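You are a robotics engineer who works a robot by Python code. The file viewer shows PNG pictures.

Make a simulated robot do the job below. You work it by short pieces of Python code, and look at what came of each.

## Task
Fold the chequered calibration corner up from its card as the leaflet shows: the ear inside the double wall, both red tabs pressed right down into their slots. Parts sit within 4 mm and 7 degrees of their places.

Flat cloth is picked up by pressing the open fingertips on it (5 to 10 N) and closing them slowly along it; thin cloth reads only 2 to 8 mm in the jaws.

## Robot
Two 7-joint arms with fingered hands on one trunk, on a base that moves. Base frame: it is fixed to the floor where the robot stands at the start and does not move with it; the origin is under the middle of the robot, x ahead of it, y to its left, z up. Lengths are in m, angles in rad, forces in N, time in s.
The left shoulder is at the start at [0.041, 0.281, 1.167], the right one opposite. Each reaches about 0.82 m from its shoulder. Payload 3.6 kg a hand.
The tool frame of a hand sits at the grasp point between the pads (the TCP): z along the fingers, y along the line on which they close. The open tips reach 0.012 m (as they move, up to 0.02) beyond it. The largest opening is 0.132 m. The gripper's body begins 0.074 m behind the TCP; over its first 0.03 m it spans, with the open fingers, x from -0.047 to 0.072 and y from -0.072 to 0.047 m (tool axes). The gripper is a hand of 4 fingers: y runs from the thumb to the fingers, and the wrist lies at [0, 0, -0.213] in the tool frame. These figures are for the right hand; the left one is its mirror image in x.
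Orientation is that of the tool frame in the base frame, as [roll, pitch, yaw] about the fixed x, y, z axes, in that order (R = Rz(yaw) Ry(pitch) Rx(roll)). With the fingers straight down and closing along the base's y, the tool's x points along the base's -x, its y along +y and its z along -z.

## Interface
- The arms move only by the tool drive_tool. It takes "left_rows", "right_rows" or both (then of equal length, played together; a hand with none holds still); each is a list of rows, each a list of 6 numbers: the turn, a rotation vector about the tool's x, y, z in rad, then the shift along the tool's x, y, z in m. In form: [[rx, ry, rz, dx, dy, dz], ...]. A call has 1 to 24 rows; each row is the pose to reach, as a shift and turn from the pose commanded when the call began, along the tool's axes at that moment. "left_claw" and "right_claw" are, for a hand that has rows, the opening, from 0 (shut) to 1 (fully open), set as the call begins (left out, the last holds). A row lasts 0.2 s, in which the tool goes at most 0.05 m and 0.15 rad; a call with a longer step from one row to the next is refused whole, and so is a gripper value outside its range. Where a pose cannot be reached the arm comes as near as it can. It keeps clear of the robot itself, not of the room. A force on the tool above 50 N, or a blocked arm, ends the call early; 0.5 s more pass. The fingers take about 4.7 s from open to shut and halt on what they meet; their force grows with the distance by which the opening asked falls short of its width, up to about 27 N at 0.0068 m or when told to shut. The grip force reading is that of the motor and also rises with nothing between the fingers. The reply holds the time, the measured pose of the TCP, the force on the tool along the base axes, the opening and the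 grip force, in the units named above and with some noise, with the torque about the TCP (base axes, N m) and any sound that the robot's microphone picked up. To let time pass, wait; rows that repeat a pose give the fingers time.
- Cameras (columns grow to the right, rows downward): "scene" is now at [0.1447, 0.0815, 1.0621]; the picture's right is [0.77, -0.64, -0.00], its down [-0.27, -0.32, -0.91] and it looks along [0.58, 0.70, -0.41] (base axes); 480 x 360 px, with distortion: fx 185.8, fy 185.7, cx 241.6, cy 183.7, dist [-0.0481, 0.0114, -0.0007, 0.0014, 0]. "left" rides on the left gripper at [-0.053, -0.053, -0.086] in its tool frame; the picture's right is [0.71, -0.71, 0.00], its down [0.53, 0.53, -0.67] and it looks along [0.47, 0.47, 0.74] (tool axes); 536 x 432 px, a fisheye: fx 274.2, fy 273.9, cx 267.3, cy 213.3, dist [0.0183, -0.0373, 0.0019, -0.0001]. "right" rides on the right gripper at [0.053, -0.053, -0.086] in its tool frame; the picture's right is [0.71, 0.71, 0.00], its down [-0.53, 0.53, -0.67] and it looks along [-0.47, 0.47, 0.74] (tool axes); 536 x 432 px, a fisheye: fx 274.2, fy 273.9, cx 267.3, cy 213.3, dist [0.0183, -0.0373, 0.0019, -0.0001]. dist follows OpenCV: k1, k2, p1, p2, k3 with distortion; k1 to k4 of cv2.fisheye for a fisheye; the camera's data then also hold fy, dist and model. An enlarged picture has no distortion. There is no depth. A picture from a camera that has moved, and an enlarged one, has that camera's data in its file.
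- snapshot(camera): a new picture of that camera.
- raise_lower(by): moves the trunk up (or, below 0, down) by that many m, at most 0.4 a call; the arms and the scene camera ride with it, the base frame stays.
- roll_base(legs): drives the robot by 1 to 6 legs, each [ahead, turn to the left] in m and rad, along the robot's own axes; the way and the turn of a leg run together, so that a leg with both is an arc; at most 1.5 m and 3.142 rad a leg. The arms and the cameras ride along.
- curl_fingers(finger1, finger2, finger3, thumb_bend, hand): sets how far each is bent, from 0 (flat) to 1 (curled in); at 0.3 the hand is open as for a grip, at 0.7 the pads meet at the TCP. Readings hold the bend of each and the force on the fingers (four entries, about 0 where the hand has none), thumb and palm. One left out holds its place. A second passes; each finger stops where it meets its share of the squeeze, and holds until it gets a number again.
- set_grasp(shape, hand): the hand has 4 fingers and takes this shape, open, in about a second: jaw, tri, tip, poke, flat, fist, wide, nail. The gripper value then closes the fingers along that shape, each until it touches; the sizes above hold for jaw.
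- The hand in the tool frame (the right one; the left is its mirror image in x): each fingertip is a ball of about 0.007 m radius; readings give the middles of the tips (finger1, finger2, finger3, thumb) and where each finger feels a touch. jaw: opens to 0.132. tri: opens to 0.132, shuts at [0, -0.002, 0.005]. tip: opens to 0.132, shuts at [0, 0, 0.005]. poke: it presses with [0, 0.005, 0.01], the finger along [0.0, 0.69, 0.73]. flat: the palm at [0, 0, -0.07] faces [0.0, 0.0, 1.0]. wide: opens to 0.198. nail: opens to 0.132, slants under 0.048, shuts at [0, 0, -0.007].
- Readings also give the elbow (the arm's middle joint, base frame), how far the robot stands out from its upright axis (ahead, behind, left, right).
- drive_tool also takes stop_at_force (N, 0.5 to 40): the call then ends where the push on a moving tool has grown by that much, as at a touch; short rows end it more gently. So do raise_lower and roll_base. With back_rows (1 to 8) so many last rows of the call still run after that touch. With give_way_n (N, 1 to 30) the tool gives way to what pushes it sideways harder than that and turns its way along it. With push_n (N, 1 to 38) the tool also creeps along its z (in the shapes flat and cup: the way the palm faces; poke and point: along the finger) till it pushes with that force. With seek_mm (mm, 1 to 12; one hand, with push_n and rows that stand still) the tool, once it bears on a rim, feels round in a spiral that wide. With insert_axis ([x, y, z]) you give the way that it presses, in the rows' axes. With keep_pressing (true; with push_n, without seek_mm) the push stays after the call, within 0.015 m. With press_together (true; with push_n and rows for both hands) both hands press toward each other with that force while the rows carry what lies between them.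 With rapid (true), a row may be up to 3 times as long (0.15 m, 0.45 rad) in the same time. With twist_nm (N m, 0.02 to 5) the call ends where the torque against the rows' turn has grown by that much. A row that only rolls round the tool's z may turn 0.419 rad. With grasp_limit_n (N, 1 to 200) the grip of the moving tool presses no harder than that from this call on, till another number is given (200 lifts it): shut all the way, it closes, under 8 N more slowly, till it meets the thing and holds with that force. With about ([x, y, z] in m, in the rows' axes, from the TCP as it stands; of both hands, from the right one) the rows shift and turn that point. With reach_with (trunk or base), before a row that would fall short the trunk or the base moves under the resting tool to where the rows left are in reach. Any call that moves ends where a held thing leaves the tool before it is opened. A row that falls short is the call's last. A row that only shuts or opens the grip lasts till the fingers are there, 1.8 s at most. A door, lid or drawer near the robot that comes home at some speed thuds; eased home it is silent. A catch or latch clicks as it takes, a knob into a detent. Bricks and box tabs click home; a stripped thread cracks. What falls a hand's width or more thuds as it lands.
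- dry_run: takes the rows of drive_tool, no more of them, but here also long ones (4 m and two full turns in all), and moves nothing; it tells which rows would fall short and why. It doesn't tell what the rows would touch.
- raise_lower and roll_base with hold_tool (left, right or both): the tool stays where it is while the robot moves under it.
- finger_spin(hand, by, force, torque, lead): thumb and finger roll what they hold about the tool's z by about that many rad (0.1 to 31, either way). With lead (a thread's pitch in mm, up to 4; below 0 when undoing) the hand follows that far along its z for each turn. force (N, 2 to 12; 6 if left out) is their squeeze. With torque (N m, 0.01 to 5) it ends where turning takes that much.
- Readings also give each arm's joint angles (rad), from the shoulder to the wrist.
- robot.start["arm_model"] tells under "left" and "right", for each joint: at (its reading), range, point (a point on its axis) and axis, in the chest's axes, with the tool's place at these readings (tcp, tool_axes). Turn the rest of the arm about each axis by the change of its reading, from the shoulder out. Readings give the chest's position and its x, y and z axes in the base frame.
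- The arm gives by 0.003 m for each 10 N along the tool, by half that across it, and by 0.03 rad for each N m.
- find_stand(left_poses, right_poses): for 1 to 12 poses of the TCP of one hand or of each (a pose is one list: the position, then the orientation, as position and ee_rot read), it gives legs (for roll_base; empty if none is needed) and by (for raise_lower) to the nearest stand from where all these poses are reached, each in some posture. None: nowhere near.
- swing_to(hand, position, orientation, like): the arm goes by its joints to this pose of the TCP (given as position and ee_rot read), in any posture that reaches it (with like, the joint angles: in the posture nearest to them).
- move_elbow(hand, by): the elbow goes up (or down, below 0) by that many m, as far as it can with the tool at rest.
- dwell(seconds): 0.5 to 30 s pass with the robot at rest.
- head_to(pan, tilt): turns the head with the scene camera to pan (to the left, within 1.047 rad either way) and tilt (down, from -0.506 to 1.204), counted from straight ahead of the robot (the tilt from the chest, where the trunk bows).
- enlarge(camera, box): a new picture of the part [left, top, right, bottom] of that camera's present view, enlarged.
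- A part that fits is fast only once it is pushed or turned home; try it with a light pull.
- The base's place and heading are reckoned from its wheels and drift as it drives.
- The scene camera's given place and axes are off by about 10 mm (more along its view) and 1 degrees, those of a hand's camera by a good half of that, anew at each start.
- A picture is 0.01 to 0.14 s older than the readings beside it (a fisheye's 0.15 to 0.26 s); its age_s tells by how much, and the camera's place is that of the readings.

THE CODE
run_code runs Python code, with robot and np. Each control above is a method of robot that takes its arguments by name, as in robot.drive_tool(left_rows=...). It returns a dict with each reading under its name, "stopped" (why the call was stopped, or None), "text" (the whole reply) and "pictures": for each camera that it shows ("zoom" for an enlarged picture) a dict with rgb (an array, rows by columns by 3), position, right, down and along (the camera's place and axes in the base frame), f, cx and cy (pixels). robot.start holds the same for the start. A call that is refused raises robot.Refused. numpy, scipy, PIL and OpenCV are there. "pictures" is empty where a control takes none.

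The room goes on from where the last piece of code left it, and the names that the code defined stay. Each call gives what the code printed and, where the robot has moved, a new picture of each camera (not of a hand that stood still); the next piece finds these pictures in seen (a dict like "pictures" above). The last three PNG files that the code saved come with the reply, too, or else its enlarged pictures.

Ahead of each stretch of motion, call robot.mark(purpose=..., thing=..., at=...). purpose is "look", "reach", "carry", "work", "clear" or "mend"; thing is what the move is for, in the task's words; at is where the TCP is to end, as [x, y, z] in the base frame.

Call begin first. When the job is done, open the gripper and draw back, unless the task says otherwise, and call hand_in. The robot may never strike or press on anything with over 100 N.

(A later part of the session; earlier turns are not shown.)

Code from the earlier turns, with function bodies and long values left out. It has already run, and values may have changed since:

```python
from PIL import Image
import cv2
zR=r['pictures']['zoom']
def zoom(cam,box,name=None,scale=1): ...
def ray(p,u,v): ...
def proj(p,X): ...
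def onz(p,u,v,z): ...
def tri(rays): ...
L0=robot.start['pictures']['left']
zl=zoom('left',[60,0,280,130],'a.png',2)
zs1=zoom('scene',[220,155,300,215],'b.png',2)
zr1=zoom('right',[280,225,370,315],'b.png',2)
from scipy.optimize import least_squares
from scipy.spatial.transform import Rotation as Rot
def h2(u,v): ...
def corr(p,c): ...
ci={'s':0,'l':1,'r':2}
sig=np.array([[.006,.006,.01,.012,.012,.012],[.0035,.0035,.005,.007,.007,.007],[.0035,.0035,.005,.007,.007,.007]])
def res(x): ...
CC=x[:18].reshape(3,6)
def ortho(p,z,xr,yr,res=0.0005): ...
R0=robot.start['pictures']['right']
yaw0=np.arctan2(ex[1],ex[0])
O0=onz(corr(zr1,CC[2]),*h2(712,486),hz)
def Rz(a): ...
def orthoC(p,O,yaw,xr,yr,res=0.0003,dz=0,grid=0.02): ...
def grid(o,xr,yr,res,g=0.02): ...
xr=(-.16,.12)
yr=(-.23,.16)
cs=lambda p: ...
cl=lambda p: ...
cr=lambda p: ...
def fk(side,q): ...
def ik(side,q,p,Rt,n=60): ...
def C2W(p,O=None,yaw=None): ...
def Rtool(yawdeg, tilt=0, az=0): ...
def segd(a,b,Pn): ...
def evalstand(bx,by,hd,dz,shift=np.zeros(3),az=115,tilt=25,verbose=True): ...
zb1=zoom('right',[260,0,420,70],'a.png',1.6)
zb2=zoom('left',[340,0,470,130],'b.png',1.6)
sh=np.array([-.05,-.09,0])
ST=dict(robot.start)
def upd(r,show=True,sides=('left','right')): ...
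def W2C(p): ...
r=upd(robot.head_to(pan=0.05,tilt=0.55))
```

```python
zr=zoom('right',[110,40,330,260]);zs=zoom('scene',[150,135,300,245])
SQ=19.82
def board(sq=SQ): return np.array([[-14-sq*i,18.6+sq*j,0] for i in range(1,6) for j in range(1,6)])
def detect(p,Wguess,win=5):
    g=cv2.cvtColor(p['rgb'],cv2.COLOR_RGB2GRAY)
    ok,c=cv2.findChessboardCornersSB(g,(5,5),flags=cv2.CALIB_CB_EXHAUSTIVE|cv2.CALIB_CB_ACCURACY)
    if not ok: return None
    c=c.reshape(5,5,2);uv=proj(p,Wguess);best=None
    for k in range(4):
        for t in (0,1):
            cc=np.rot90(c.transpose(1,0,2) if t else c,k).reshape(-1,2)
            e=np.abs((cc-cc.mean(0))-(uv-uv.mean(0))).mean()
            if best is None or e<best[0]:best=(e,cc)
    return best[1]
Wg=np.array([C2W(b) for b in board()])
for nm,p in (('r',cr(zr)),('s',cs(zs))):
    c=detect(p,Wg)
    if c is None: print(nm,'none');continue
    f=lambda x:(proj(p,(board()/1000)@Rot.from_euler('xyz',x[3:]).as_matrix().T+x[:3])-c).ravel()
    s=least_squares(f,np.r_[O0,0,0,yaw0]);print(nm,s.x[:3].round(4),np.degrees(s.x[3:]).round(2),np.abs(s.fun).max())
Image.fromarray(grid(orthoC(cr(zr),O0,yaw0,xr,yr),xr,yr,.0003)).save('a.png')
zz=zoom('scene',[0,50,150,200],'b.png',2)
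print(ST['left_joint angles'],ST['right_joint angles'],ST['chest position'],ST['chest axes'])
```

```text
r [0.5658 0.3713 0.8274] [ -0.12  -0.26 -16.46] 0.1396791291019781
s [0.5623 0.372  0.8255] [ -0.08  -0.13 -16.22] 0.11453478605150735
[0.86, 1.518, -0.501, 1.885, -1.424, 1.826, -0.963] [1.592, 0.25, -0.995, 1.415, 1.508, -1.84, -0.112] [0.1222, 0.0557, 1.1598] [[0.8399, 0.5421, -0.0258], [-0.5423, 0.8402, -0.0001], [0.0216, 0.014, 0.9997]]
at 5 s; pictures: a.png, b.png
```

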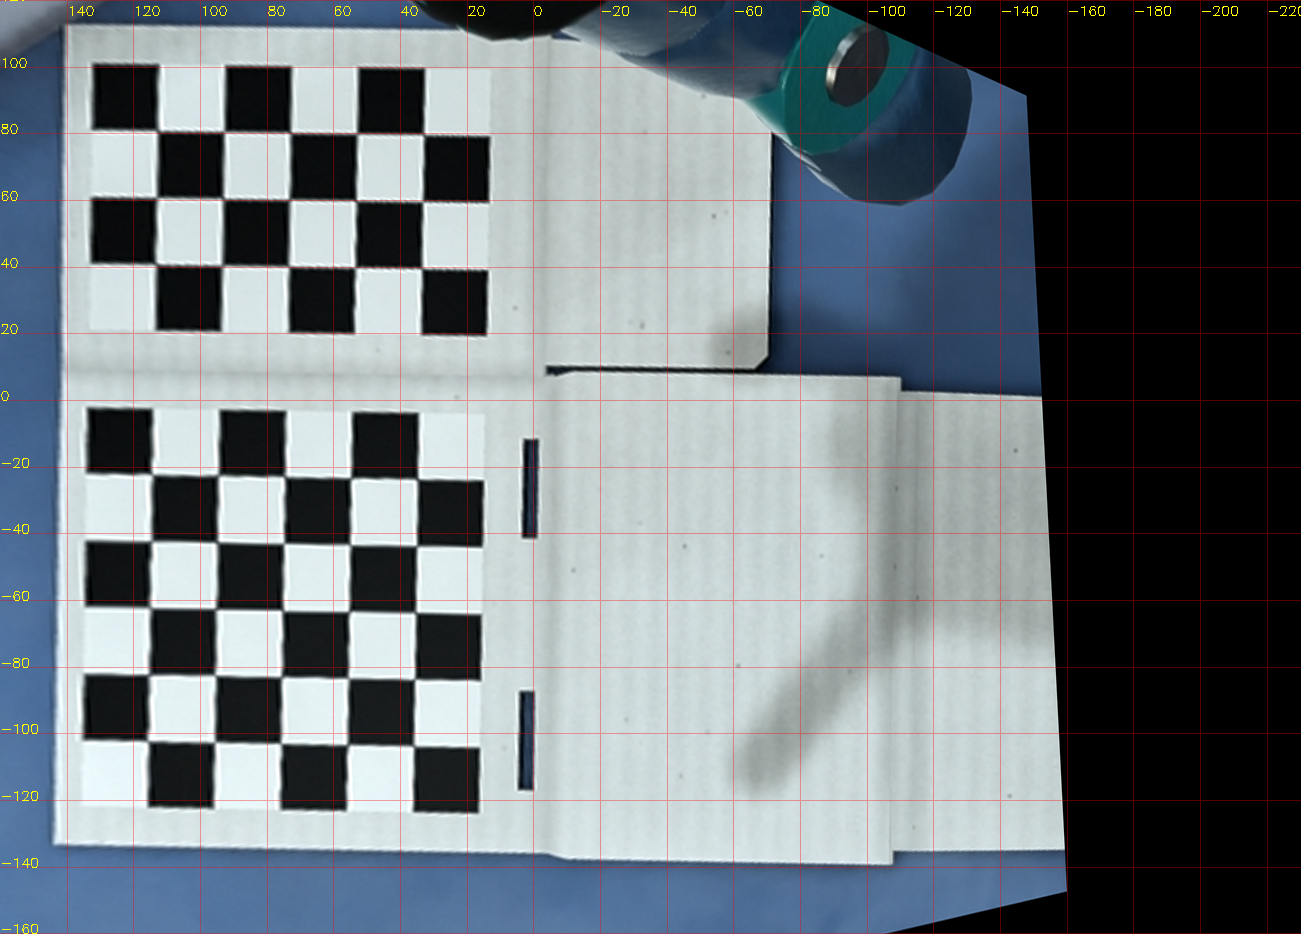

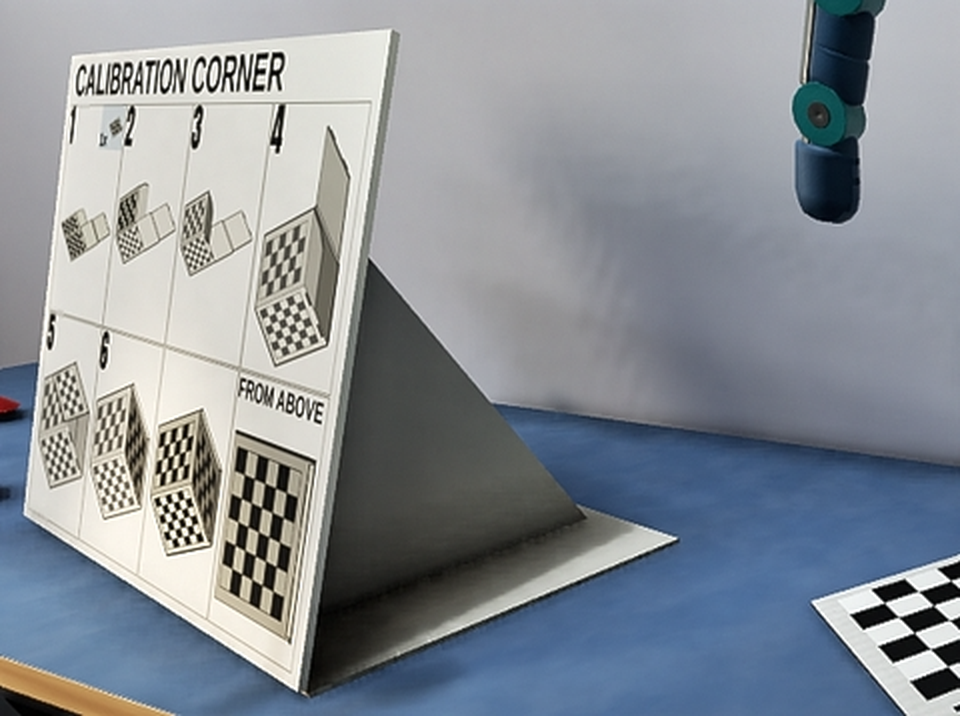

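```python
O0=np.array([0.565,0.3715,0.826]);yaw0=np.radians(-16.4)
print('scene cam',zs['position'])
Sn=seen['scene']
for nm,uv in [('FR',(356,310)),('BR',(336,166)),('F left',(0,176))]:
    print(nm,onz(cs(Sn),*uv,0.823).round(3))
print('leaf',onz(cs(zz),*h2(305,695),.823).round(3),onz(cs(zz),*h2(678,541),.823).round(3))
from scipy.interpolate import CubicSpline,PchipInterpolator
from scipy.spatial.transform import Slerp
def meas(side): return np.array(ST[side+'_position']),Rot.from_euler('xyz',ST[side+'_ee_rot']).as_matrix()
CMD={s:meas(s) for s in ('left','right')}
def rows(side,poses,start=None):
    p0,R0_=start or CMD[side]
    return [[float(v) for v in np.r_[Rot.from_matrix(R0_.T@R).as_rotvec(),R0_.T@(p-p0)]] for p,R in poses]
def dry(**kw):
    r=robot.dry_run(**{s+'_rows':rows(s,v) for s,v in kw.items()});print(r['text'])
Osave,ysave=O0.copy(),yaw0
dry(left=[(np.array([.36,.5,.98]),Rtool(100,10,105)),(C2W([-104,146,15]),Rtool(150,20,105))])
for O_,y_ in [((0.535,0.255),3),((0.53,0.275),-5)]:
    O0=np.r_[O_,0.826];yaw0=np.radians(y_)
    ps=[([90,15,80],90),([95,15,5],90),([-30,15,95],90),([-40,-10,85],0),([-45,-215,-5],0),([-45,-150,150],0),([-45,20,205],0),([-72,60,120],0),([-72,0,40],45)]
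    dry(right=[(C2W(p),Rtool(a)) for p,a in ps])
O0,yaw0=Osave,ysave
```

```text
scene cam [0.2643 0.1541 1.0492]
FR [0.408 0.102 0.823]
BR [0.779 0.204 0.823]
F left [0.212 0.915 0.823]
leaf [0.277 0.672 0.823] [0.464 0.691 0.823]
every row is in reach
left fingertips at the last pose, as now bent (base frame): [[0.455, 0.59, 0.818], [0.453, 0.493, 0.853], [0.556, 0.491, 0.853], [0.558, 0.588, 0.818]]
every row is in reach
right fingertips at the last pose, as now bent (base frame): [[0.414, 0.197, 0.862], [0.408, 0.298, 0.863], [0.51, 0.304, 0.863], [0.516, 0.201, 0.862]]
every row is in reach
right fingertips at the last pose, as now bent (base frame): [[0.402, 0.234, 0.862], [0.411, 0.335, 0.863], [0.512, 0.327, 0.863], [0.504, 0.224, 0.862]]
at 5 s; pictures: scene
```

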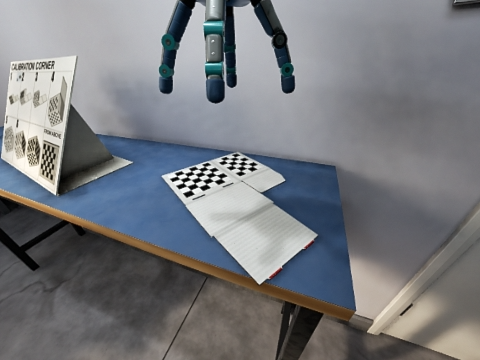

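```python
from scipy.spatial.transform import RotationSpline
def path(wps,n,ease=True):
    Pp=np.array([w[0] for w in wps]);Rs=Rot.from_matrix(np.array([w[1] for w in wps]))
    d=np.r_[0,np.cumsum([max(np.linalg.norm(Pp[i+1]-Pp[i]),0.25*(Rs[i+1]*Rs[i].inv()).magnitude(),1e-4) for i in range(len(wps)-1)])];d/=d[-1]
    t=np.arange(1,n+1)/n
    if ease:t=t-0.6*np.sin(2*np.pi*t)/(2*np.pi)
    t=np.clip(t,0,1)
    return list(zip(PchipInterpolator(d,Pp)(t),Slerp(d,Rs)(t).as_matrix()))
leafpts=np.array([ (np.array([.277,.672,.823])*(1-u)+np.array([.424,.687,1.087])*u)+v*np.array([-.045,.425,0]) for u in np.linspace(0,1,20) for v in np.linspace(0,1,20)])
def handpts(side,p,R):
    sx=1 if side=='right' else -1
    L=np.array([[.073,0,.005],[-.073,0,.005],[0,.073,.005],[0,-.073,.005],[sx*.07,-.07,-.1],[sx*.06,-.06,-.135]])
    return L@R.T+p
def sim(side,poses):
    Rc=np.array(ST['chest axes']).T;pc=np.array(ST['chest position']);q=ST[side+'_joint angles'];out=[]
    for p,R in poses:
        q,e,Ps=ik(side,q,Rc.T@(p-pc),Rc.T@R);W=Ps@Rc.T+pc
        hp=handpts(side,p,R)
        print(p.round(3),'e%.3f arm-leaf %.3f hand-leaf %.3f'%(e,min(segd(W[3],W[5],leafpts),segd(W[1],W[3],leafpts)),np.linalg.norm(hp[:,None]-leafpts,axis=2).min()),'elb',W[3].round(2),q.round(2))
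Lhold=(C2W([-96,156,26]),Rtool(135))
Lp=path([CMD['left'],(np.array([.33,.525,1.0]),Rtool(75)),(np.array([.46,.52,.91]),Rtool(115)),Lhold],19)
sim('left',Lp);dry(left=Lp)
```

```text
[0.217 0.625 1.054] e0.000 arm-leaf 0.282 hand-leaf 0.111 elb [-0.06  0.62  1.19] [ 0.88  1.5  -0.51  1.91 -1.43  1.83 -0.9 ]
[0.224 0.615 1.052] e0.000 arm-leaf 0.277 hand-leaf 0.106 elb [-0.05  0.62  1.19] [ 0.89  1.47 -0.52  1.93 -1.44  1.83 -0.83]
[0.233 0.603 1.048] e0.000 arm-leaf 0.271 hand-leaf 0.101 elb [-0.04  0.62  1.18] [ 0.92  1.43 -0.54  1.95 -1.44  1.84 -0.74]
[0.245 0.588 1.043] e0.000 arm-leaf 0.265 hand-leaf 0.096 elb [-0.03  0.62  1.17] [ 0.94  1.39 -0.57  1.97 -1.46  1.85 -0.64]
[0.26  0.57  1.036] e0.000 arm-leaf 0.258 hand-leaf 0.093 elb [-0.01  0.62  1.17] [ 0.98  1.33 -0.6   1.99 -1.48  1.85 -0.51]
[0.278 0.552 1.027] e0.000 arm-leaf 0.251 hand-leaf 0.093 elb [0.01 0.62 1.16] [ 1.01  1.25 -0.64  2.   -1.51  1.86 -0.37]
[0.3   0.536 1.016] e0.000 arm-leaf 0.242 hand-leaf 0.094 elb [0.04 0.62 1.15] [ 1.05  1.17 -0.69  1.98 -1.55  1.86 -0.24]
[0.324 0.526 1.003] e0.000 arm-leaf 0.230 hand-leaf 0.095 elb [0.06 0.62 1.14] [ 1.07  1.09 -0.73  1.93 -1.61  1.85 -0.13]
[0.35  0.524 0.989] e0.000 arm-leaf 0.213 hand-leaf 0.093 elb [0.08 0.61 1.13] [ 1.09  1.01 -0.77  1.85 -1.67  1.84 -0.02]
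[0.377 0.522 0.971] e0.000 arm-leaf 0.196 hand-leaf 0.096 elb [0.11 0.6  1.12] [ 1.11  0.92 -0.81  1.74 -1.73  1.82  0.09]
[0.405 0.521 0.953] e0.000 arm-leaf 0.181 hand-leaf 0.106 elb [0.13 0.59 1.11] [ 1.12  0.84 -0.84  1.63 -1.79  1.8   0.19]
[0.43  0.52  0.934] e0.000 arm-leaf 0.171 hand-leaf 0.120 elb [0.15 0.58 1.1 ] [ 1.13  0.76 -0.86  1.51 -1.84  1.77  0.28]
[0.452 0.52  0.917] e0.000 arm-leaf 0.165 hand-leaf 0.134 elb [0.17 0.56 1.09] [ 1.15  0.68 -0.88  1.4  -1.89  1.73  0.35]
[0.47  0.521 0.901] e0.000 arm-leaf 0.161 hand-leaf 0.142 elb [0.18 0.55 1.09] [ 1.16  0.62 -0.9   1.28 -1.92  1.7   0.41]
[0.484 0.527 0.887] e0.000 arm-leaf 0.157 hand-leaf 0.146 elb [0.2  0.54 1.08] [ 1.17  0.57 -0.9   1.17 -1.95  1.66  0.44]
[0.496 0.533 0.876] e0.000 arm-leaf 0.154 hand-leaf 0.150 elb [0.21 0.53 1.08] [ 1.18  0.53 -0.91  1.06 -1.97  1.63  0.45]
[0.504 0.539 0.866] e0.000 arm-leaf 0.152 hand-leaf 0.154 elb [0.22 0.52 1.08] [ 1.19  0.49 -0.91  0.96 -1.98  1.6   0.45]
[0.511 0.544 0.859] e0.000 arm-leaf 0.151 hand-leaf 0.157 elb [0.22 0.51 1.08] [ 1.21  0.46 -0.92  0.88 -1.99  1.57  0.45]
[0.517 0.548 0.852] e0.000 arm-leaf 0.151 hand-leaf 0.161 elb [0.23 0.51 1.08] [ 1.22  0.42 -0.92  0.79 -2.    1.55  0.45]
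every row is in reach
left fingertips at the last pose, as now bent (base frame): [[0.481, 0.613, 0.846], [0.452, 0.514, 0.846], [0.551, 0.485, 0.846], [0.58, 0.584, 0.846]]
at 5 s; pictures: scene
```

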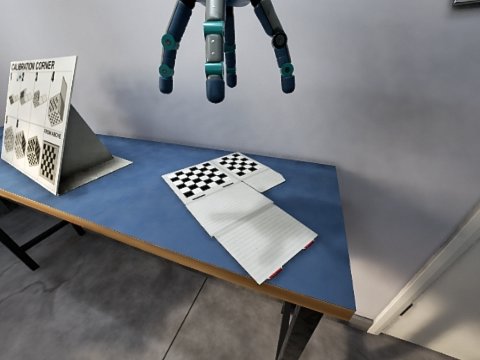

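```python
def go(left=None,right=None,show=True,**kw):
    a={}
    if left is not None:a['left_rows']=rows('left',left)
    if right is not None:a['right_rows']=rows('right',right)
    r=robot.drive_tool(**a,**kw);upd(r,show)
    for s,v in (('left',left),('right',right)):
        if v is not None:
            CMD[s]=v[-1] if (r['stopped'] is None and 'push_n' not in kw) else meas(s)
    return r
Lhold=(C2W([-93,162,27]),Rtool(135,2.5,-90))
Lp=path([CMD['left'],(np.array([.33,.525,1.0]),Rtool(75)),(np.array([.46,.525,.91]),Rtool(115)),Lhold],19)
O1=np.array([.53,.275,.826]);yaw1=np.radians(-5)
Rh=(C2W([84,15,60],O1,yaw1),Rz(yaw1-yaw0)@Rtool(90))
Rp=path([CMD['right'],(np.array([.55,.285,.98]),Rz(yaw1-yaw0)@Rtool(66)),Rh],19)
robot.mark(purpose='reach',thing='back wall of the card',at=list(map(float,Rh[0])))
r=upd(robot.set_grasp(shape='nail',hand='right'));print(r['right_fingertips'])
robot.mark(purpose='reach',thing='base of the card',at=list(map(float,Lhold[0])))
r=go(left=Lp,right=Rp,left_claw=0.8,right_claw=0.26)
print(r['left_fingertips'],r['right_fingertips'],r['right_bend'],r['left_elbow'])
```

```text
t 6.0 stopped: None
  left pos [0.21, 0.6336, 1.0567] card [-414.6  151.2  230.7] rot [3.142, -0.001, -2.57] F [-0.4, -0.4, 0.1] w 0.1318 ff [0.0, 0.1, 0.0, 0.0, 0.0, 0.0]
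  right pos [0.4441, 0.3142, 1.0418] card [-99.8 -89.1 215.8] rot [-3.141, -0.002, -2.57] F [0.3, 0.1, -0.1] w 0.1323 ff [0.0, 0.0, 0.0, 0.0, 0.0, 0.0]
[[0.0908, 0.0003, -0.0048], [0.0, 0.0718, 0.005], [-0.0905, -0.0002, -0.0053], [0.0007, -0.0735, 0.005]]
t 10.9 stopped: None
  left pos [0.5214, 0.5545, 0.8529] card [-93.5 163.2  26.9] rot [-3.109, 0.029, -1.073] F [-0.2, 0.6, 1.1] w 0.1029 ff [0.0, 0.0, 0.1, 0.0, 0.0, 0.1]
  right pos [0.6127, 0.282, 0.8881] card [ 71.  -72.4  62.1] rot [3.137, 0.002, -1.662] F [0.8, -0.5, 0.4] w 0.0346 ff [0.0, 0.0, 0.0, 0.0, 0.1, 0.1]
   left joints allow a turn about the tool's z of: [3.491, -2.618] | right joints allow a turn about the tool's z of: [4.538, -1.396]
[[-0.0588, -0.0001, 0.0054], [-0.0002, 0.0585, 0.0052], [0.0592, 0.0, 0.0046], [0.0005, -0.0585, 0.0057]] [[0.0926, -0.0002, -0.0065], [0.0004, 0.024, -0.0067], [-0.0926, -0.0006, -0.0065], [-0.0007, -0.025, -0.0069]] [0.09, 0.64, 0.09, 0.53] [0.2299, 0.5119, 1.0925]
at 11 s; pictures: scene, right, left
```

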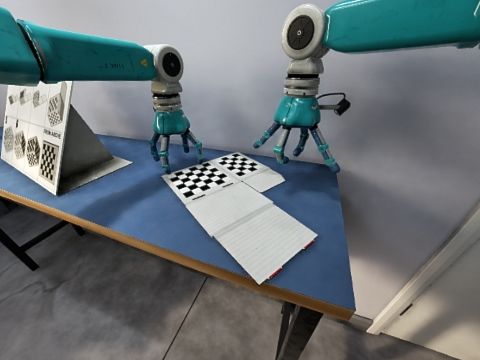

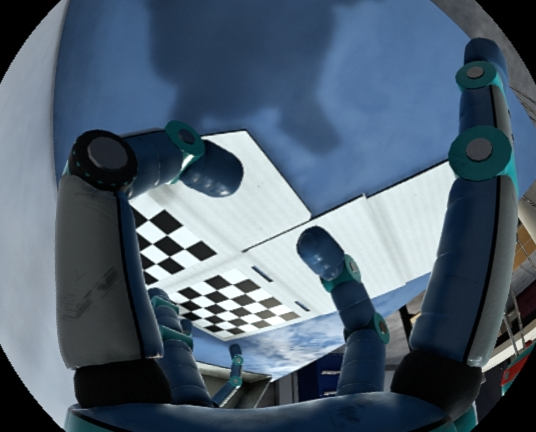

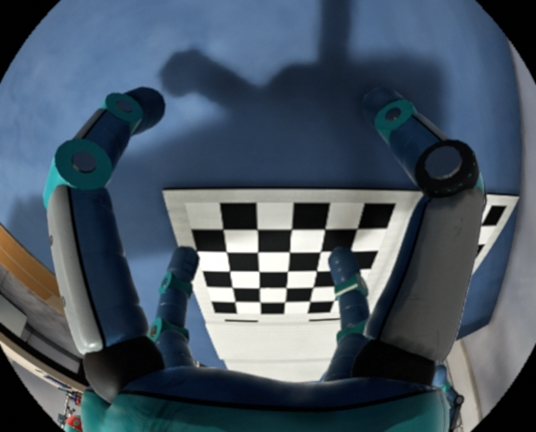

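```python
def refine(p,uv,win=4,sc=1):
    g=cv2.cvtColor(p['rgb'],cv2.COLOR_RGB2GRAY)
    c=cv2.cornerSubPix(g,np.array(uv,np.float32).reshape(-1,1,2).copy(),(win,win),(-1,-1),(3,40,0.01)).reshape(-1,2)
    return c
def overlay(p,W,name,sc=2,lines=None):
    im=cv2.resize(p['rgb'],None,fx=sc,fy=sc,interpolation=cv2.INTER_CUBIC)
    if W is not None:
        for u,v in proj(p,W):cv2.circle(im,(int((u+.5)*sc),int((v+.5)*sc)),3,(255,0,0),-1)
    for Ln in lines or []:
        Ln=np.array(Ln);D=np.concatenate([np.linspace(Ln[i],Ln[i+1],8) for i in range(len(Ln)-1)])
        cv2.polylines(im,[np.clip((proj(p,D)+.5)*sc,-5000,5000).astype(np.int32)],False,(255,0,0),1,cv2.LINE_AA)
    Image.fromarray(im).save(name)
overlay(cl(seen['left']),[C2W(b) for b in board()],'a.png')
zz=zoom('scene',[245,95,345,180],'b.png',2)
zz2=zoom('right',[150,110,260,210],'c.png',1.5)
```

```text
at 11 s; pictures: a.png, b.png, c.png
```

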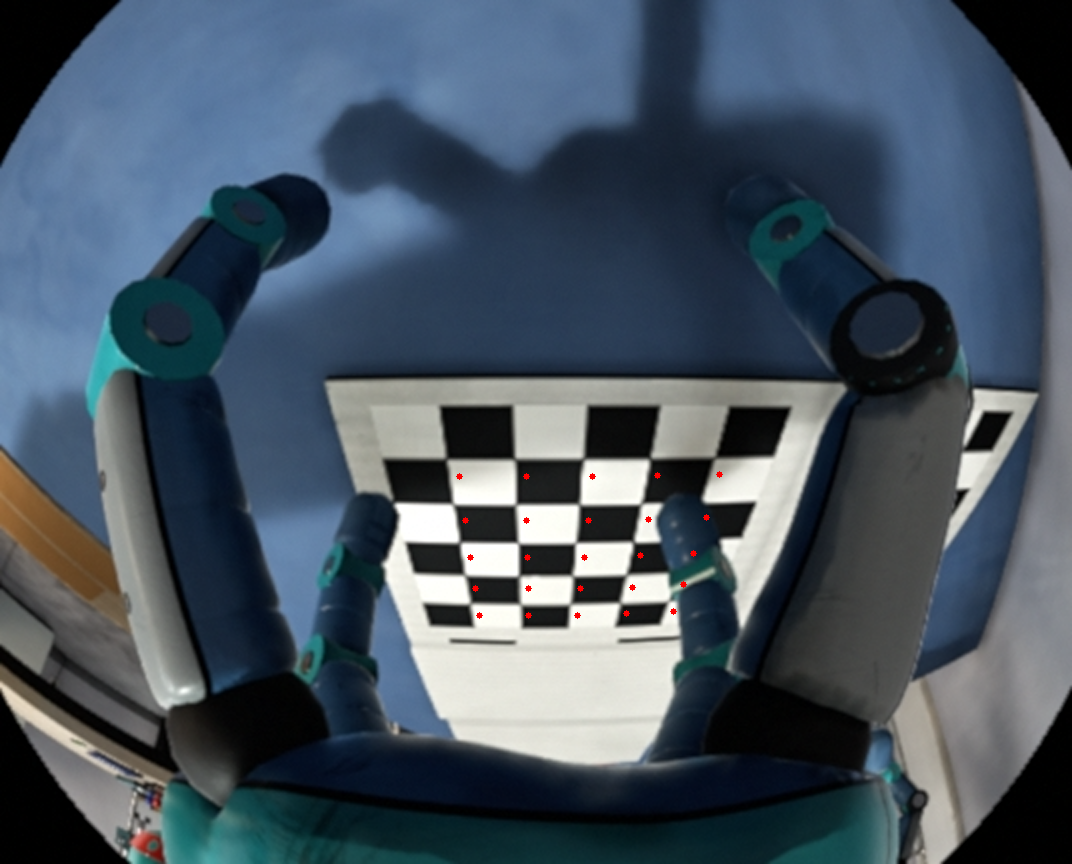

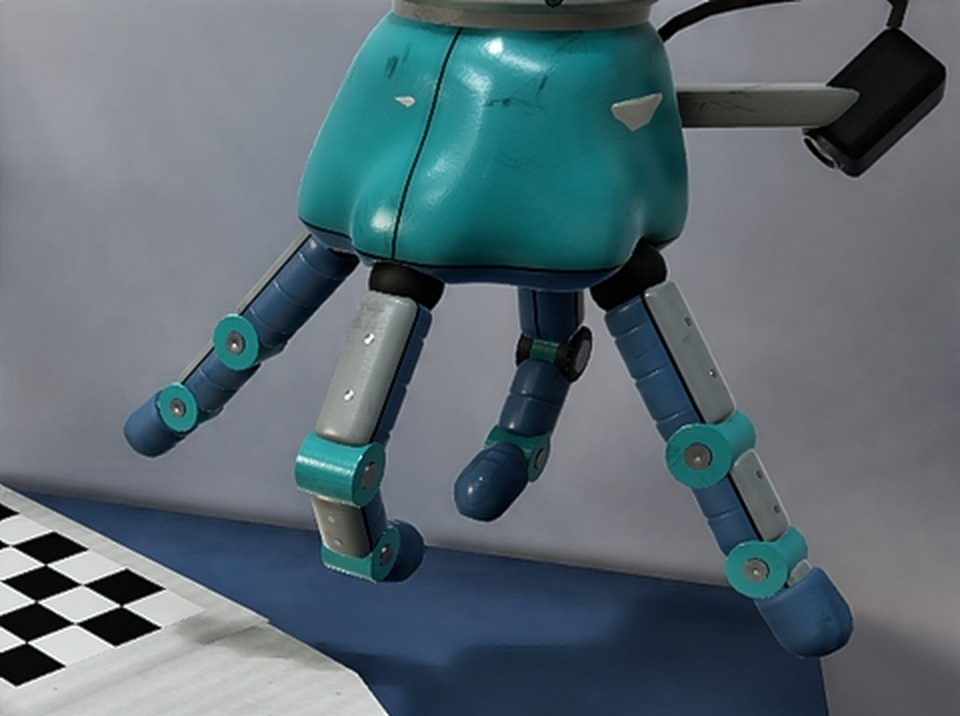

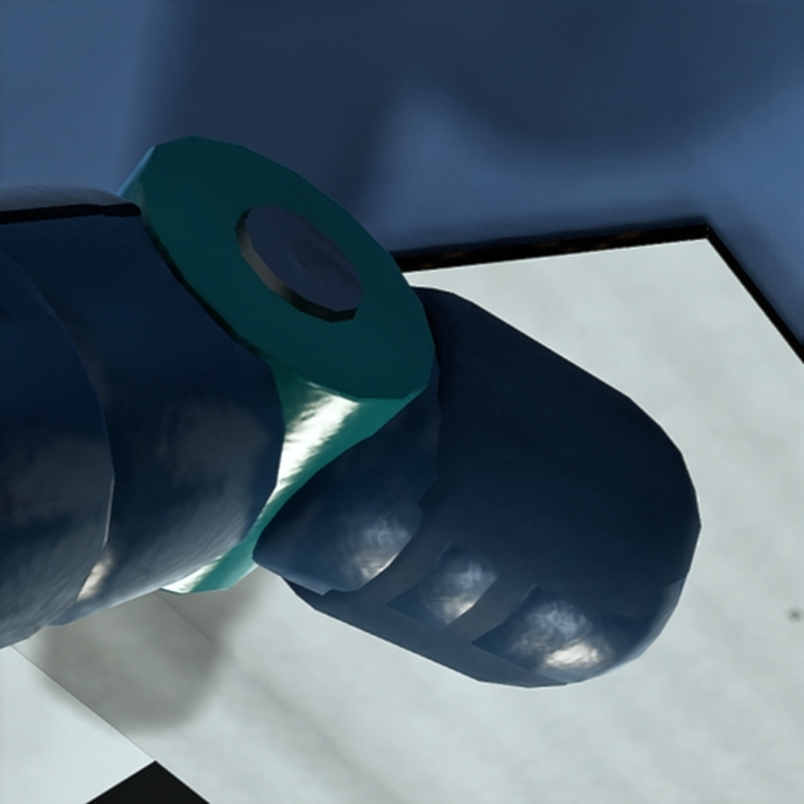

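```python
V0=dict(seen)
V0['zr_a']=zr;V0['zs_a']=zs
V0['zr_b']=zoom('right',[130,190,330,350]);V0['zl_b']=zoom('left',[160,170,410,340])
robot.mark(purpose='reach',thing='base of the card',at=list(map(float,C2W([-93,162,13]))))
p,R=CMD['left']
r=go(left=[(p+[0,0,-d],R) for d in (0.004,0.008,0.011,0.013,0.015,0.017,0.019,0.021,0.023,0.025,0.027)],stop_at_force=5)
def tips(side):
    p,R=meas(side);return np.array(ST[side+'_fingertips'])@R.T+p
print(tips('left').round(4));print(r['text'])
```

```text
t 13.0 stopped: stopped in row 8 (left hand): the force on the tool changed by as much as was asked; the commanded pose now lies on the row's line, as far along as the tool got
  left pos [0.5212, 0.5547, 0.8381] card [-93.7 163.4  12.1] rot [-3.11, 0.029, -1.075] F [1.2, 0.6, 1.4] w 0.1051 ff [0.0, 1.9, 0.0, 0.1, 0.1, 0.1]
  right pos [0.6128, 0.2816, 0.8882] card [ 71.2 -72.7  62.2] rot [3.137, 0.002, -1.663] F [0.3, 0.4, 0.0] w 0.0346 ff [0.0, 0.0, 0.0, 0.0, 0.0, 0.0]
   left_touch: [-, [0.0032, 0.0625, 0.0114], -, -] | left joints allow a turn about the tool's z of: [3.491, -2.618] | stopped in row 8 (left hand): the force on the tool changed by as much as was asked; the commanded pose now lies on the row's line, as far along as the tool got
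[[0.4934 0.6067 0.8344]
 [0.4689 0.5263 0.8303]
 [0.5494 0.5028 0.8318]
 [0.573  0.5823 0.8342]]
t: 13.0
left_position: [0.5212, 0.5547, 0.8381]
left_ee_rot: [-3.11, 0.029, -1.075]
left_force: [1.2, 0.6, 1.4]
left_moment: [-0.04, 0.1, -0.01]
left_width: 0.1051
left_finger_force: 0.1
left_shape: jaw
left_bend: [0.38, 0.38, 0.38, 0.38]
left_finger forces: [0.0, 1.9, 0.0, 0.1, 0.1, 0.1]
left_fingertips: [[-0.0588, -0.0001, 0.0054], [0.0003, 0.0597, 0.0059], [0.0592, 0.0, 0.0046], [0.0005, -0.0585, 0.0057]]
left_touch: [-, [0.0032, 0.0625, 0.0114], -, -]
left_joint angles: [1.248, 0.428, -1.049, 0.764, -1.929, 1.457, 0.457]
left_elbow: [0.2308, 0.5045, 1.0885]
right_position: [0.6128, 0.2816, 0.8882]
right_ee_rot: [3.137, 0.002, -1.663]
right_force: [0.3, 0.4, 0.0]
right_moment: [-0.02, -0.01, -0.02]
right_width: 0.0346
right_finger_force: 0.1
right_shape: nail
right_bend: [0.09, 0.64, 0.09, 0.53]
right_finger forces: [0.0, 0.0, 0.0, 0.0, 0.0, 0.0]
right_fingertips: [[0.0926, -0.0002, -0.0065], [0.0004, 0.024, -0.0067], [-0.0926, -0.0006, -0.0065], [-0.0007, -0.025, -0.0069]]
right_joint angles: [1.386, 0.405, -1.229, 1.115, 1.415, -1.51, -1.515]
right_elbow: [0.572, -0.0068, 1.1224]
left joints allow a turn about the tool's z of: [3.491, -2.618]
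trunk travel left (down, up): [-0.437, 0.239]
robot x, y, heading: [0.115, 0.0547, 0.575]
stands out: [0.691, 0.257, 0.39, 0.364]
chest position: [0.1221, 0.0554, 1.16]
chest axes: [[0.8402, 0.5417, -0.0256], [-0.5419, 0.8405, 0.0001], [0.0215, 0.0138, 0.9997]]
head pan, tilt: [0.049, 0.55]
stopped in row 8 (left hand): the force on the tool changed by as much as was asked; the commanded pose now lies on the row's line, as far along as the tool got
at 13 s; pictures: scene, left, 037_zoom.png, 038_zoom.png
```

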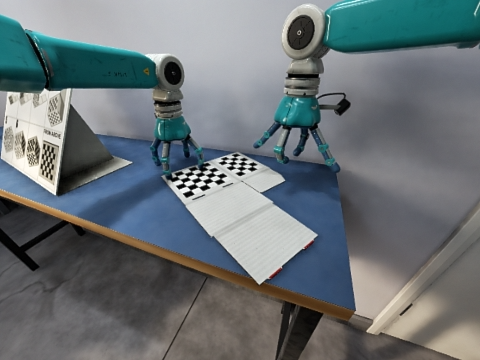

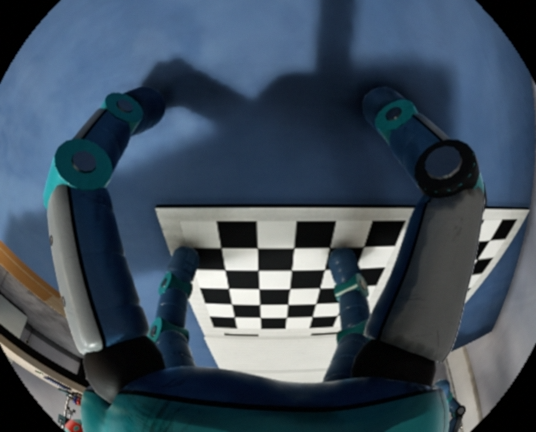

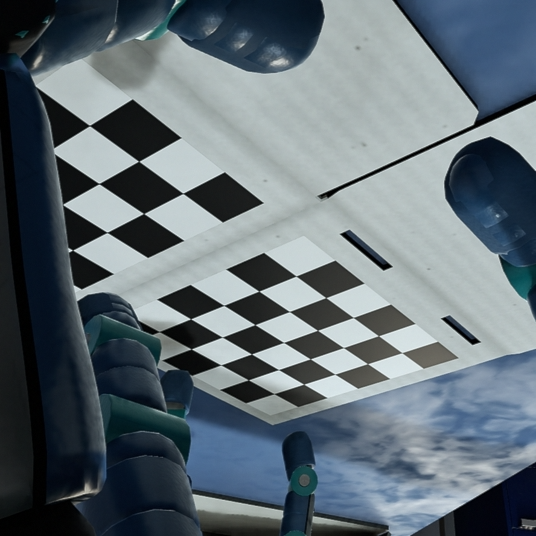

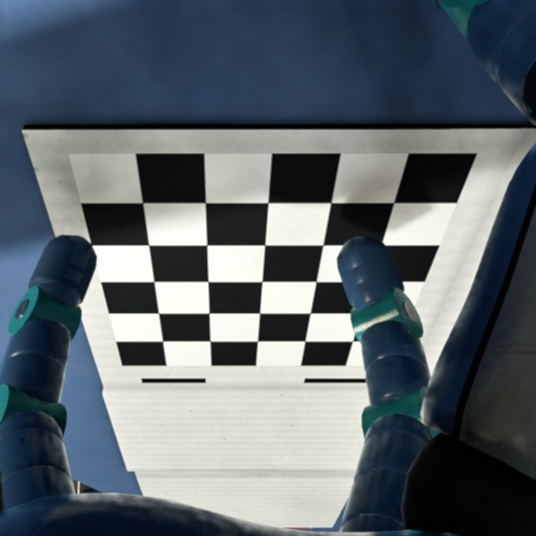

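```python
V0['zl_c']=zoom('left',[150,180,410,350]);V0['left_c']=seen['left'];V0['scene_c']=seen['scene']
robot.mark(purpose='work',thing='base of the card',at=list(map(float,C2W([-93,162,10]))))
r=go(left=[CMD['left']]*5,push_n=12,keep_pressing=True)
print(tips('left').round(4),r['left_fingertips'],r['left_moment'])
```

```text
t 14.2 stopped: None
  left pos [0.5208, 0.5538, 0.8357] card [-93.9 162.4   9.7] rot [-3.119, 0.025, -1.076] F [0.0, 1.3, 11.3] w 0.105 ff [0.0, 6.9, 5.0, 0.0, 0.0, 0.0]
  right pos [0.6137, 0.2816, 0.8883] card [ 72.1 -72.5  62.3] rot [3.137, 0.002, -1.663] F [-0.4, -0.5, 0.7] w 0.0346 ff [0.0, 0.2, 0.0, 0.0, 0.0, 0.0]
   left_mean force: [0.3, 1.03, 9.32] | left_still pressing with: 12 | left_touch: [-, [0.0038, 0.0635, 0.0115], [0.0627, 0.0038, 0.0115], -] | right_mean force: [0.32, -0.02, 0.06] | left joints allow a turn about the tool's z of: [3.491, -2.618]
[[0.493  0.6058 0.8318]
 [0.4672 0.5257 0.8297]
 [0.5492 0.5014 0.8289]
 [0.5726 0.5813 0.8313]] [[-0.0588, -0.0001, 0.0054], [-0.0006, 0.0606, 0.0046], [0.0598, 0.0, 0.0053], [0.0005, -0.0585, 0.0057]] [-0.5, 0.25, -0.05]
at 14 s; pictures: scene, 041_zoom.png
```

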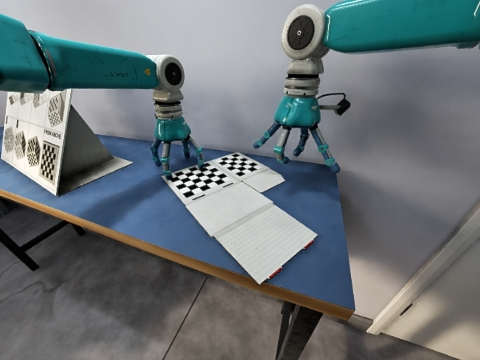

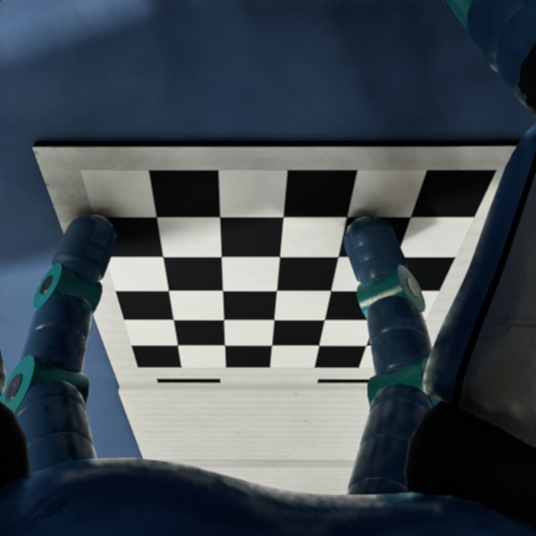

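```python
O0[2]=O1[2]=0.823
p=meas('left')[0];R=Lhold[1];CMD['left']=(p,R)
pc=W2C(p);tgt=(C2W(pc,O1,yaw1),Rz(yaw1-yaw0)@R)
robot.mark(purpose='carry',thing='calibration corner card',at=list(map(float,tgt[0])))
r=go(left=path([(p,R),tgt],14)+[tgt]*2,push_n=10,keep_pressing=True)
print(tips('left').round(4),r['left_fingertips'],r['left_moment'])
Oa,yawa=O0.copy(),yaw0
```

```text
t 17.9 stopped: None
  left pos [0.453, 0.4469, 0.8363] card [-128.7   40.7   13.3] rot [-3.104, 0.01, -0.864] F [2.0, 1.2, 9.0] w 0.1062 ff [0.0, 0.0, 9.3, 0.0, 0.0, 0.1]
  right pos [0.6138, 0.282, 0.8882] card [ 72.1 -72.1  65.2] rot [3.137, 0.002, -1.662] F [-0.1, -0.7, 0.9] w 0.0346 ff [0.0, 0.0, 0.0, 0.1, 0.0, 0.1]
   left_mean force: [2.59, 3.02, 9.91] | left_still pressing with: 10 | left_touch: [-, -, [0.0648, 0.0048, 0.0123], -] | right_mean force: [0.07, -0.26, -0.53] | left joints allow a turn about the tool's z of: [4.189, -2.269]
[[0.415  0.4918 0.8315]
 [0.4066 0.4082 0.8294]
 [0.493  0.401  0.8309]
 [0.4989 0.4855 0.8339]] [[-0.0588, -0.0001, 0.0054], [-0.0006, 0.0606, 0.0046], [0.0609, -0.0004, 0.0048], [0.0005, -0.0598, 0.0046]] [-0.47, -0.35, 0.24]
at 18 s; pictures: scene, left
```

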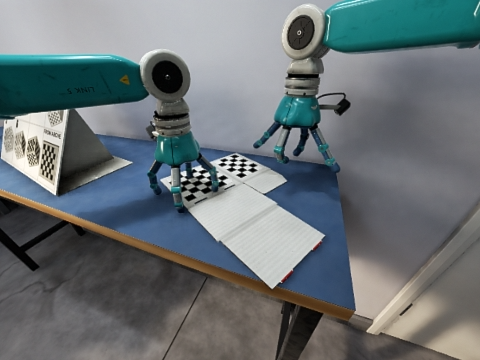

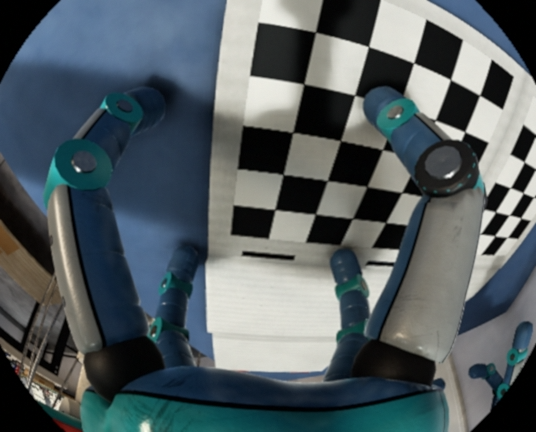

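```python
V1={'scene':seen['scene'],'left':seen['left']}
V1['right']=robot.snapshot(camera='right')['pictures']['right']
V1['zs']=zoom('scene',[150,135,360,300],'a.png',2)
V1['zr']=zoom('right',[125,90,455,370],'b.png',2)
V1['zl']=zoom('left',[190,0,480,300],'c.png',2)
```

```text
at 18 s; pictures: a.png, b.png, c.png
```

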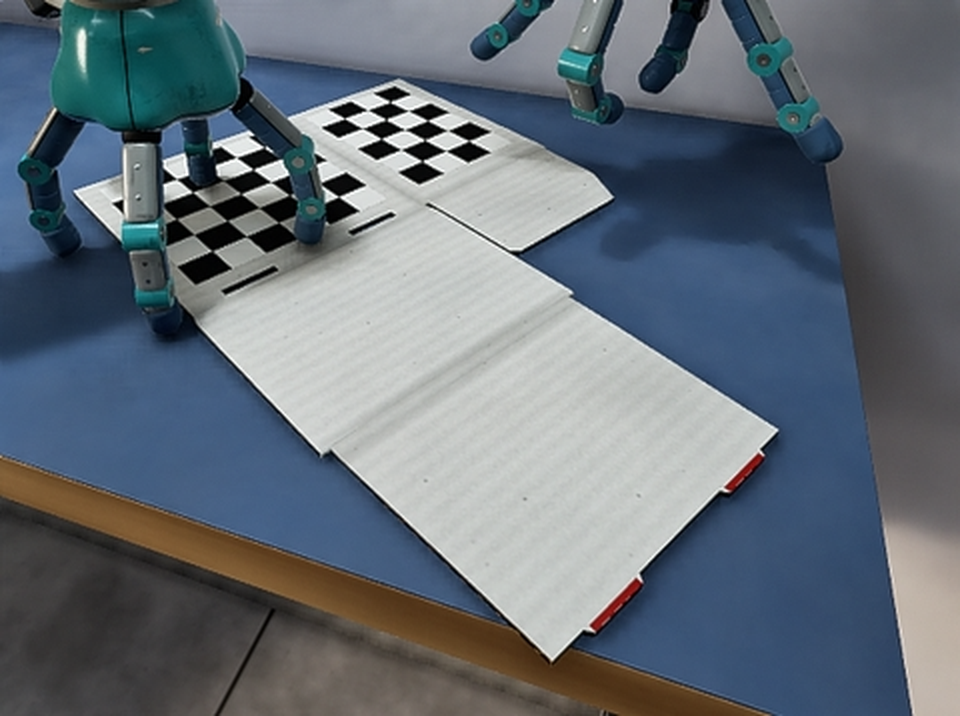

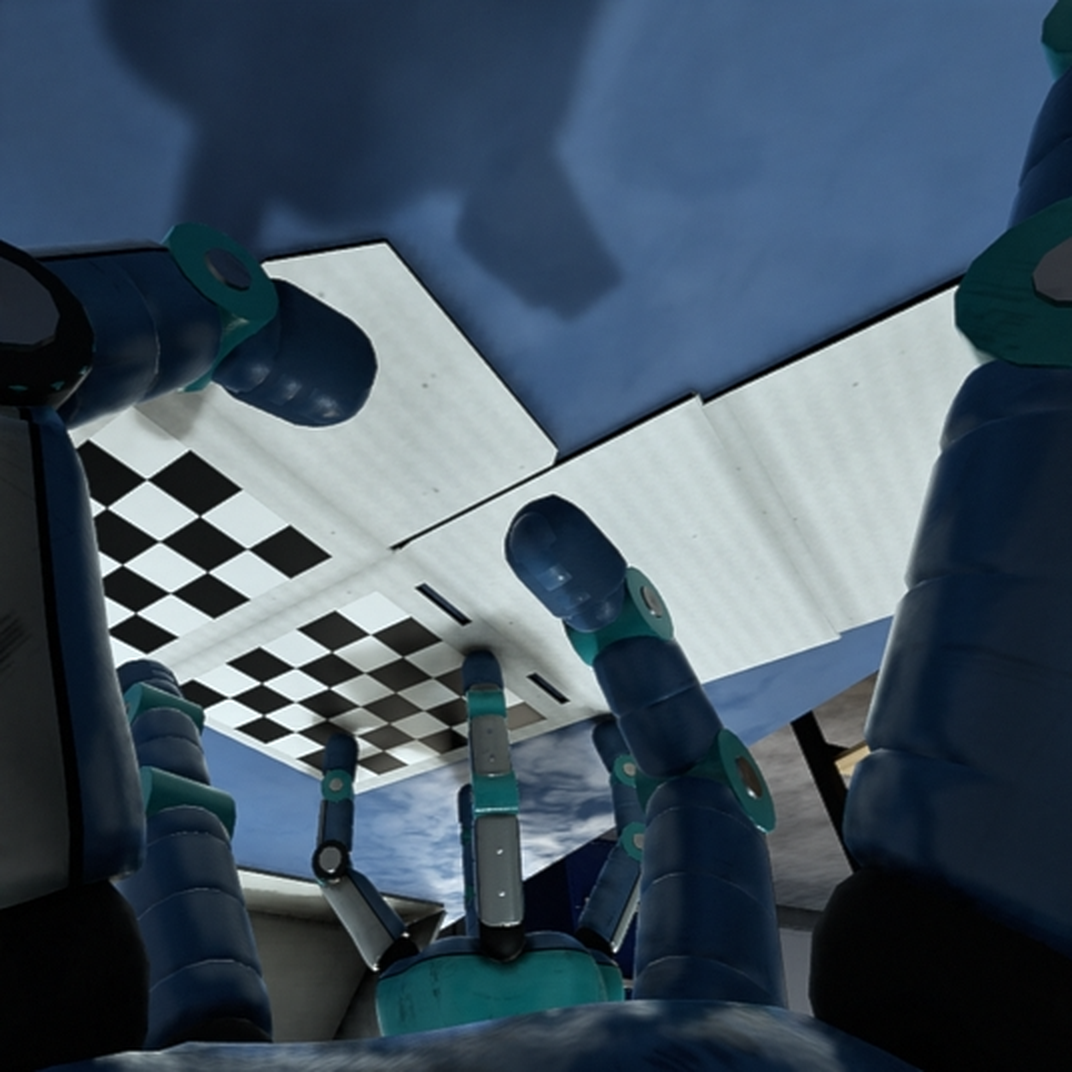

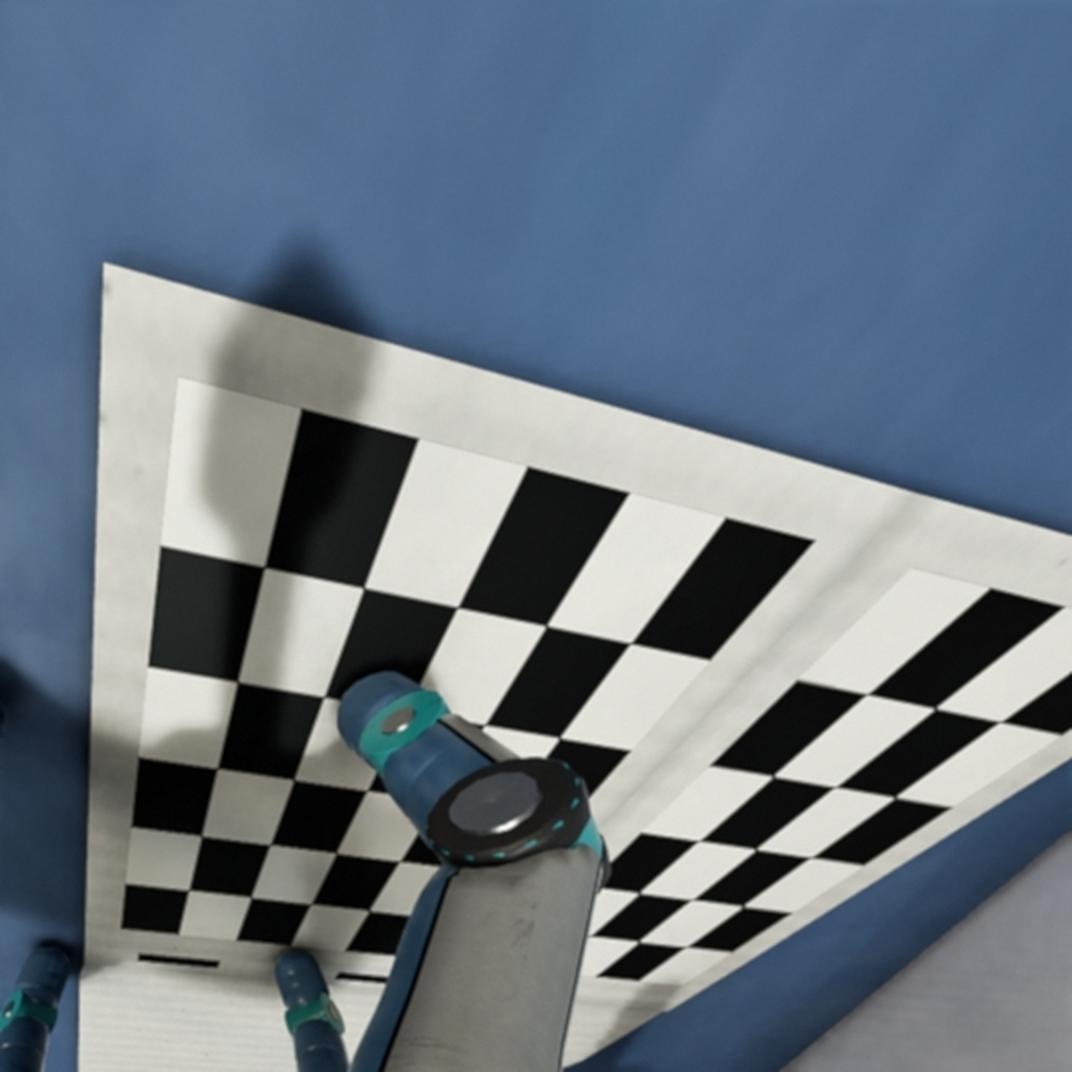

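```python
def allcorners(k=1.0):
    B=[[-14-SQ*i,18.6+SQ*j,0,(-1)**(i+j)] for i in range(1,6) for j in range(1,6)]
    Wl=[[9.6+SQ*i,18.6+SQ*j,0,(-1)**(i+j)] for i in range(1,4) for j in range(1,6)]
    A=np.array(B+Wl);A[:,:3]*=k;return A
def findc(p,W,e1,e2,search=0.008,thr=0.9):
    # saddle near world point W in plane (e1,e2); returns pixel
    res=0.00025;n=int((search+0.007)/res);a=np.arange(-n,n+1)*res
    A,B=np.meshgrid(a,a);X=W+A.reshape(-1,1)*e1+B.reshape(-1,1)*e2
    if (W-p['position'])@p['along']<0.01:return None
    uv=proj(p,X).astype(np.float32)
    g=cv2.remap(cv2.cvtColor(p['rgb'],cv2.COLOR_RGB2GRAY),uv[:,0].reshape(A.shape),uv[:,1].reshape(A.shape),cv2.INTER_CUBIC).astype(np.float32)
    m=24;t=np.arange(-m,m+1);T=np.outer(np.tanh(t/2.),np.tanh(t/2.)).astype(np.float32)
    if g.std()<10:return None
    c=np.abs(cv2.matchTemplate(g,T,cv2.TM_CCOEFF_NORMED));i,j=np.unravel_index(c.argmax(),c.shape)
    if c[i,j]<thr or min(i,j)==0 or max(i,j)==c.shape[0]-1:return None
    di=.5*(c[i-1,j]-c[i+1,j])/(c[i-1,j]-2*c[i,j]+c[i+1,j]);dj=.5*(c[i,j-1]-c[i,j+1])/(c[i,j-1]-2*c[i,j]+c[i,j+1])
    return proj(p,W+(j+dj+m-n)*res*e1+(i+di+m-n)*res*e2)[0]
a=onz(cs(V1['zs']),*h2(75,190),.823);b=onz(cs(V1['zs']),*h2(400,78),.823);Ob=onz(cr(V1['zr']),*h2(392,548),.823);yawb=np.arctan2(*(b-a)[1::-1]);print(Ob,np.degrees(yawb))
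views=[('r',V0['zr_a'],0),('s',V0['zs_a'],0),('r',V0['zr_b'],0),('l',V0['zl_b'],0),('l',V0['zl_c'],0),('s',V1['zs'],1),('r',V1['zr'],1),('l',V1['zl'],1),('s',zs1,2),('l',zl,2),('r',zr1,2),('r',zR,2)]
G=[(Oa+[-.002,.002,0],yawa),(Ob,yawb),(np.array([.5595,.381,.823]),np.radians(-15.45))]
OB=[]
for c,p,k in views:
    O_,y_=G[k];lst=[]
    for i,a in enumerate(allcorners()):
        uv=findc(corr(p,CC[ci[c]]),C2W(a[:3],O_,y_),Rz(y_)[:,0],Rz(y_)[:,1])
        if uv is not None:lst.append((i,uv))
    OB.append(lst);print(c,k,len(lst))
def res2(x,ret=False):
    C=x[:18].reshape(3,6);k=x[18];h=x[19];Pz=x[20:29].reshape(3,3);off=x[29];N=x[30:].reshape(-1,6)
    r=[(C/sig).ravel(),[(h-.823)/.0006],(N/np.r_[[.0005]*3,[.001]*3]).ravel()];A=allcorners(k)[:,:3];A[25:,0]+=off;rr=[]
    for (c,p,kk),lst,nn in zip(views,OB,N):
        if not lst:continue
        W=(A[[l[0] for l in lst]]/1000)@Rz(Pz[kk,2]).T+[Pz[kk,0],Pz[kk,1],h]
        e=(proj(corr(p,C[ci[c]]+nn),W)-np.array([l[1] for l in lst]));r.append(e.ravel()/0.4);rr.append(round(float(np.abs(e).max()),2))
    return rr if ret else np.concatenate(r)
x0=np.r_[CC.ravel(),1,.823,np.concatenate([[g[0][0],g[0][1],g[1]] for g in G]),0,np.zeros(6*len(views))]
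s=least_squares(res2,x0,loss='soft_l1',x_scale='jac');x=s.x
print(x[:18].reshape(3,6).round(4),x[18],x[19],x[20:29].reshape(3,3).round(4),x[29],res2(x,True));print(x[30:].reshape(-1,6).round(4))
```

```text
[0.56044765 0.37141608 0.823     ] -13.258189767944982
r 0 40
s 0 40
r 0 24
l 0 21
l 0 20
s 1 31
r 1 28
l 1 33
s 2 40
l 2 40
r 2 15
r 2 30
[[-0.0068 -0.0016 -0.0092 -0.0167  0.002   0.0071]
 [ 0.0022  0.0004  0.0025 -0.0092 -0.0008 -0.0059]
 [-0.0013  0.      0.0113 -0.0018 -0.0012  0.0031]] 1.0062105434347108 0.8230485308097087 [[ 0.5639  0.3757 -0.2845]
 [ 0.56    0.3686 -0.2375]
 [ 0.5579  0.3823 -0.2719]] -0.8436132160038261 [0.22, 0.12, 0.24, 0.31, 0.63, 0.17, 0.36, 0.71, 0.16, 0.2, 0.18, 0.12]
[[ 0.0003  0.0004  0.     -0.001   0.0006 -0.001 ]
 [ 0.     -0.0001 -0.0001  0.0001  0.0001  0.0001]
 [ 0.0001 -0.0001 -0.0001  0.0003  0.0005 -0.0003]
 [ 0.0002 -0.0004  0.0013  0.0004  0.0001  0.0008]
 [ 0.     -0.0001  0.0001 -0.0007 -0.0002  0.0003]
 [ 0.     -0.0001 -0.0001 -0.0001  0.0002  0.0003]
 [-0.0008 -0.0003 -0.0001  0.     -0.0005  0.0008]
 [-0.0012  0.0007 -0.0004 -0.0005  0.     -0.0007]
 [-0.      0.0002  0.0002 -0.0001 -0.0002 -0.0004]
 [ 0.0003 -0.     -0.0002  0.0006  0.0002 -0.0004]
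 [ 0.      0.      0.      0.0002 -0.0003  0.0004]
 [ 0.      0.      0.0001  0.0001 -0.0002  0.0001]]
at 18 s; pictures: none, as the robot has not moved
```

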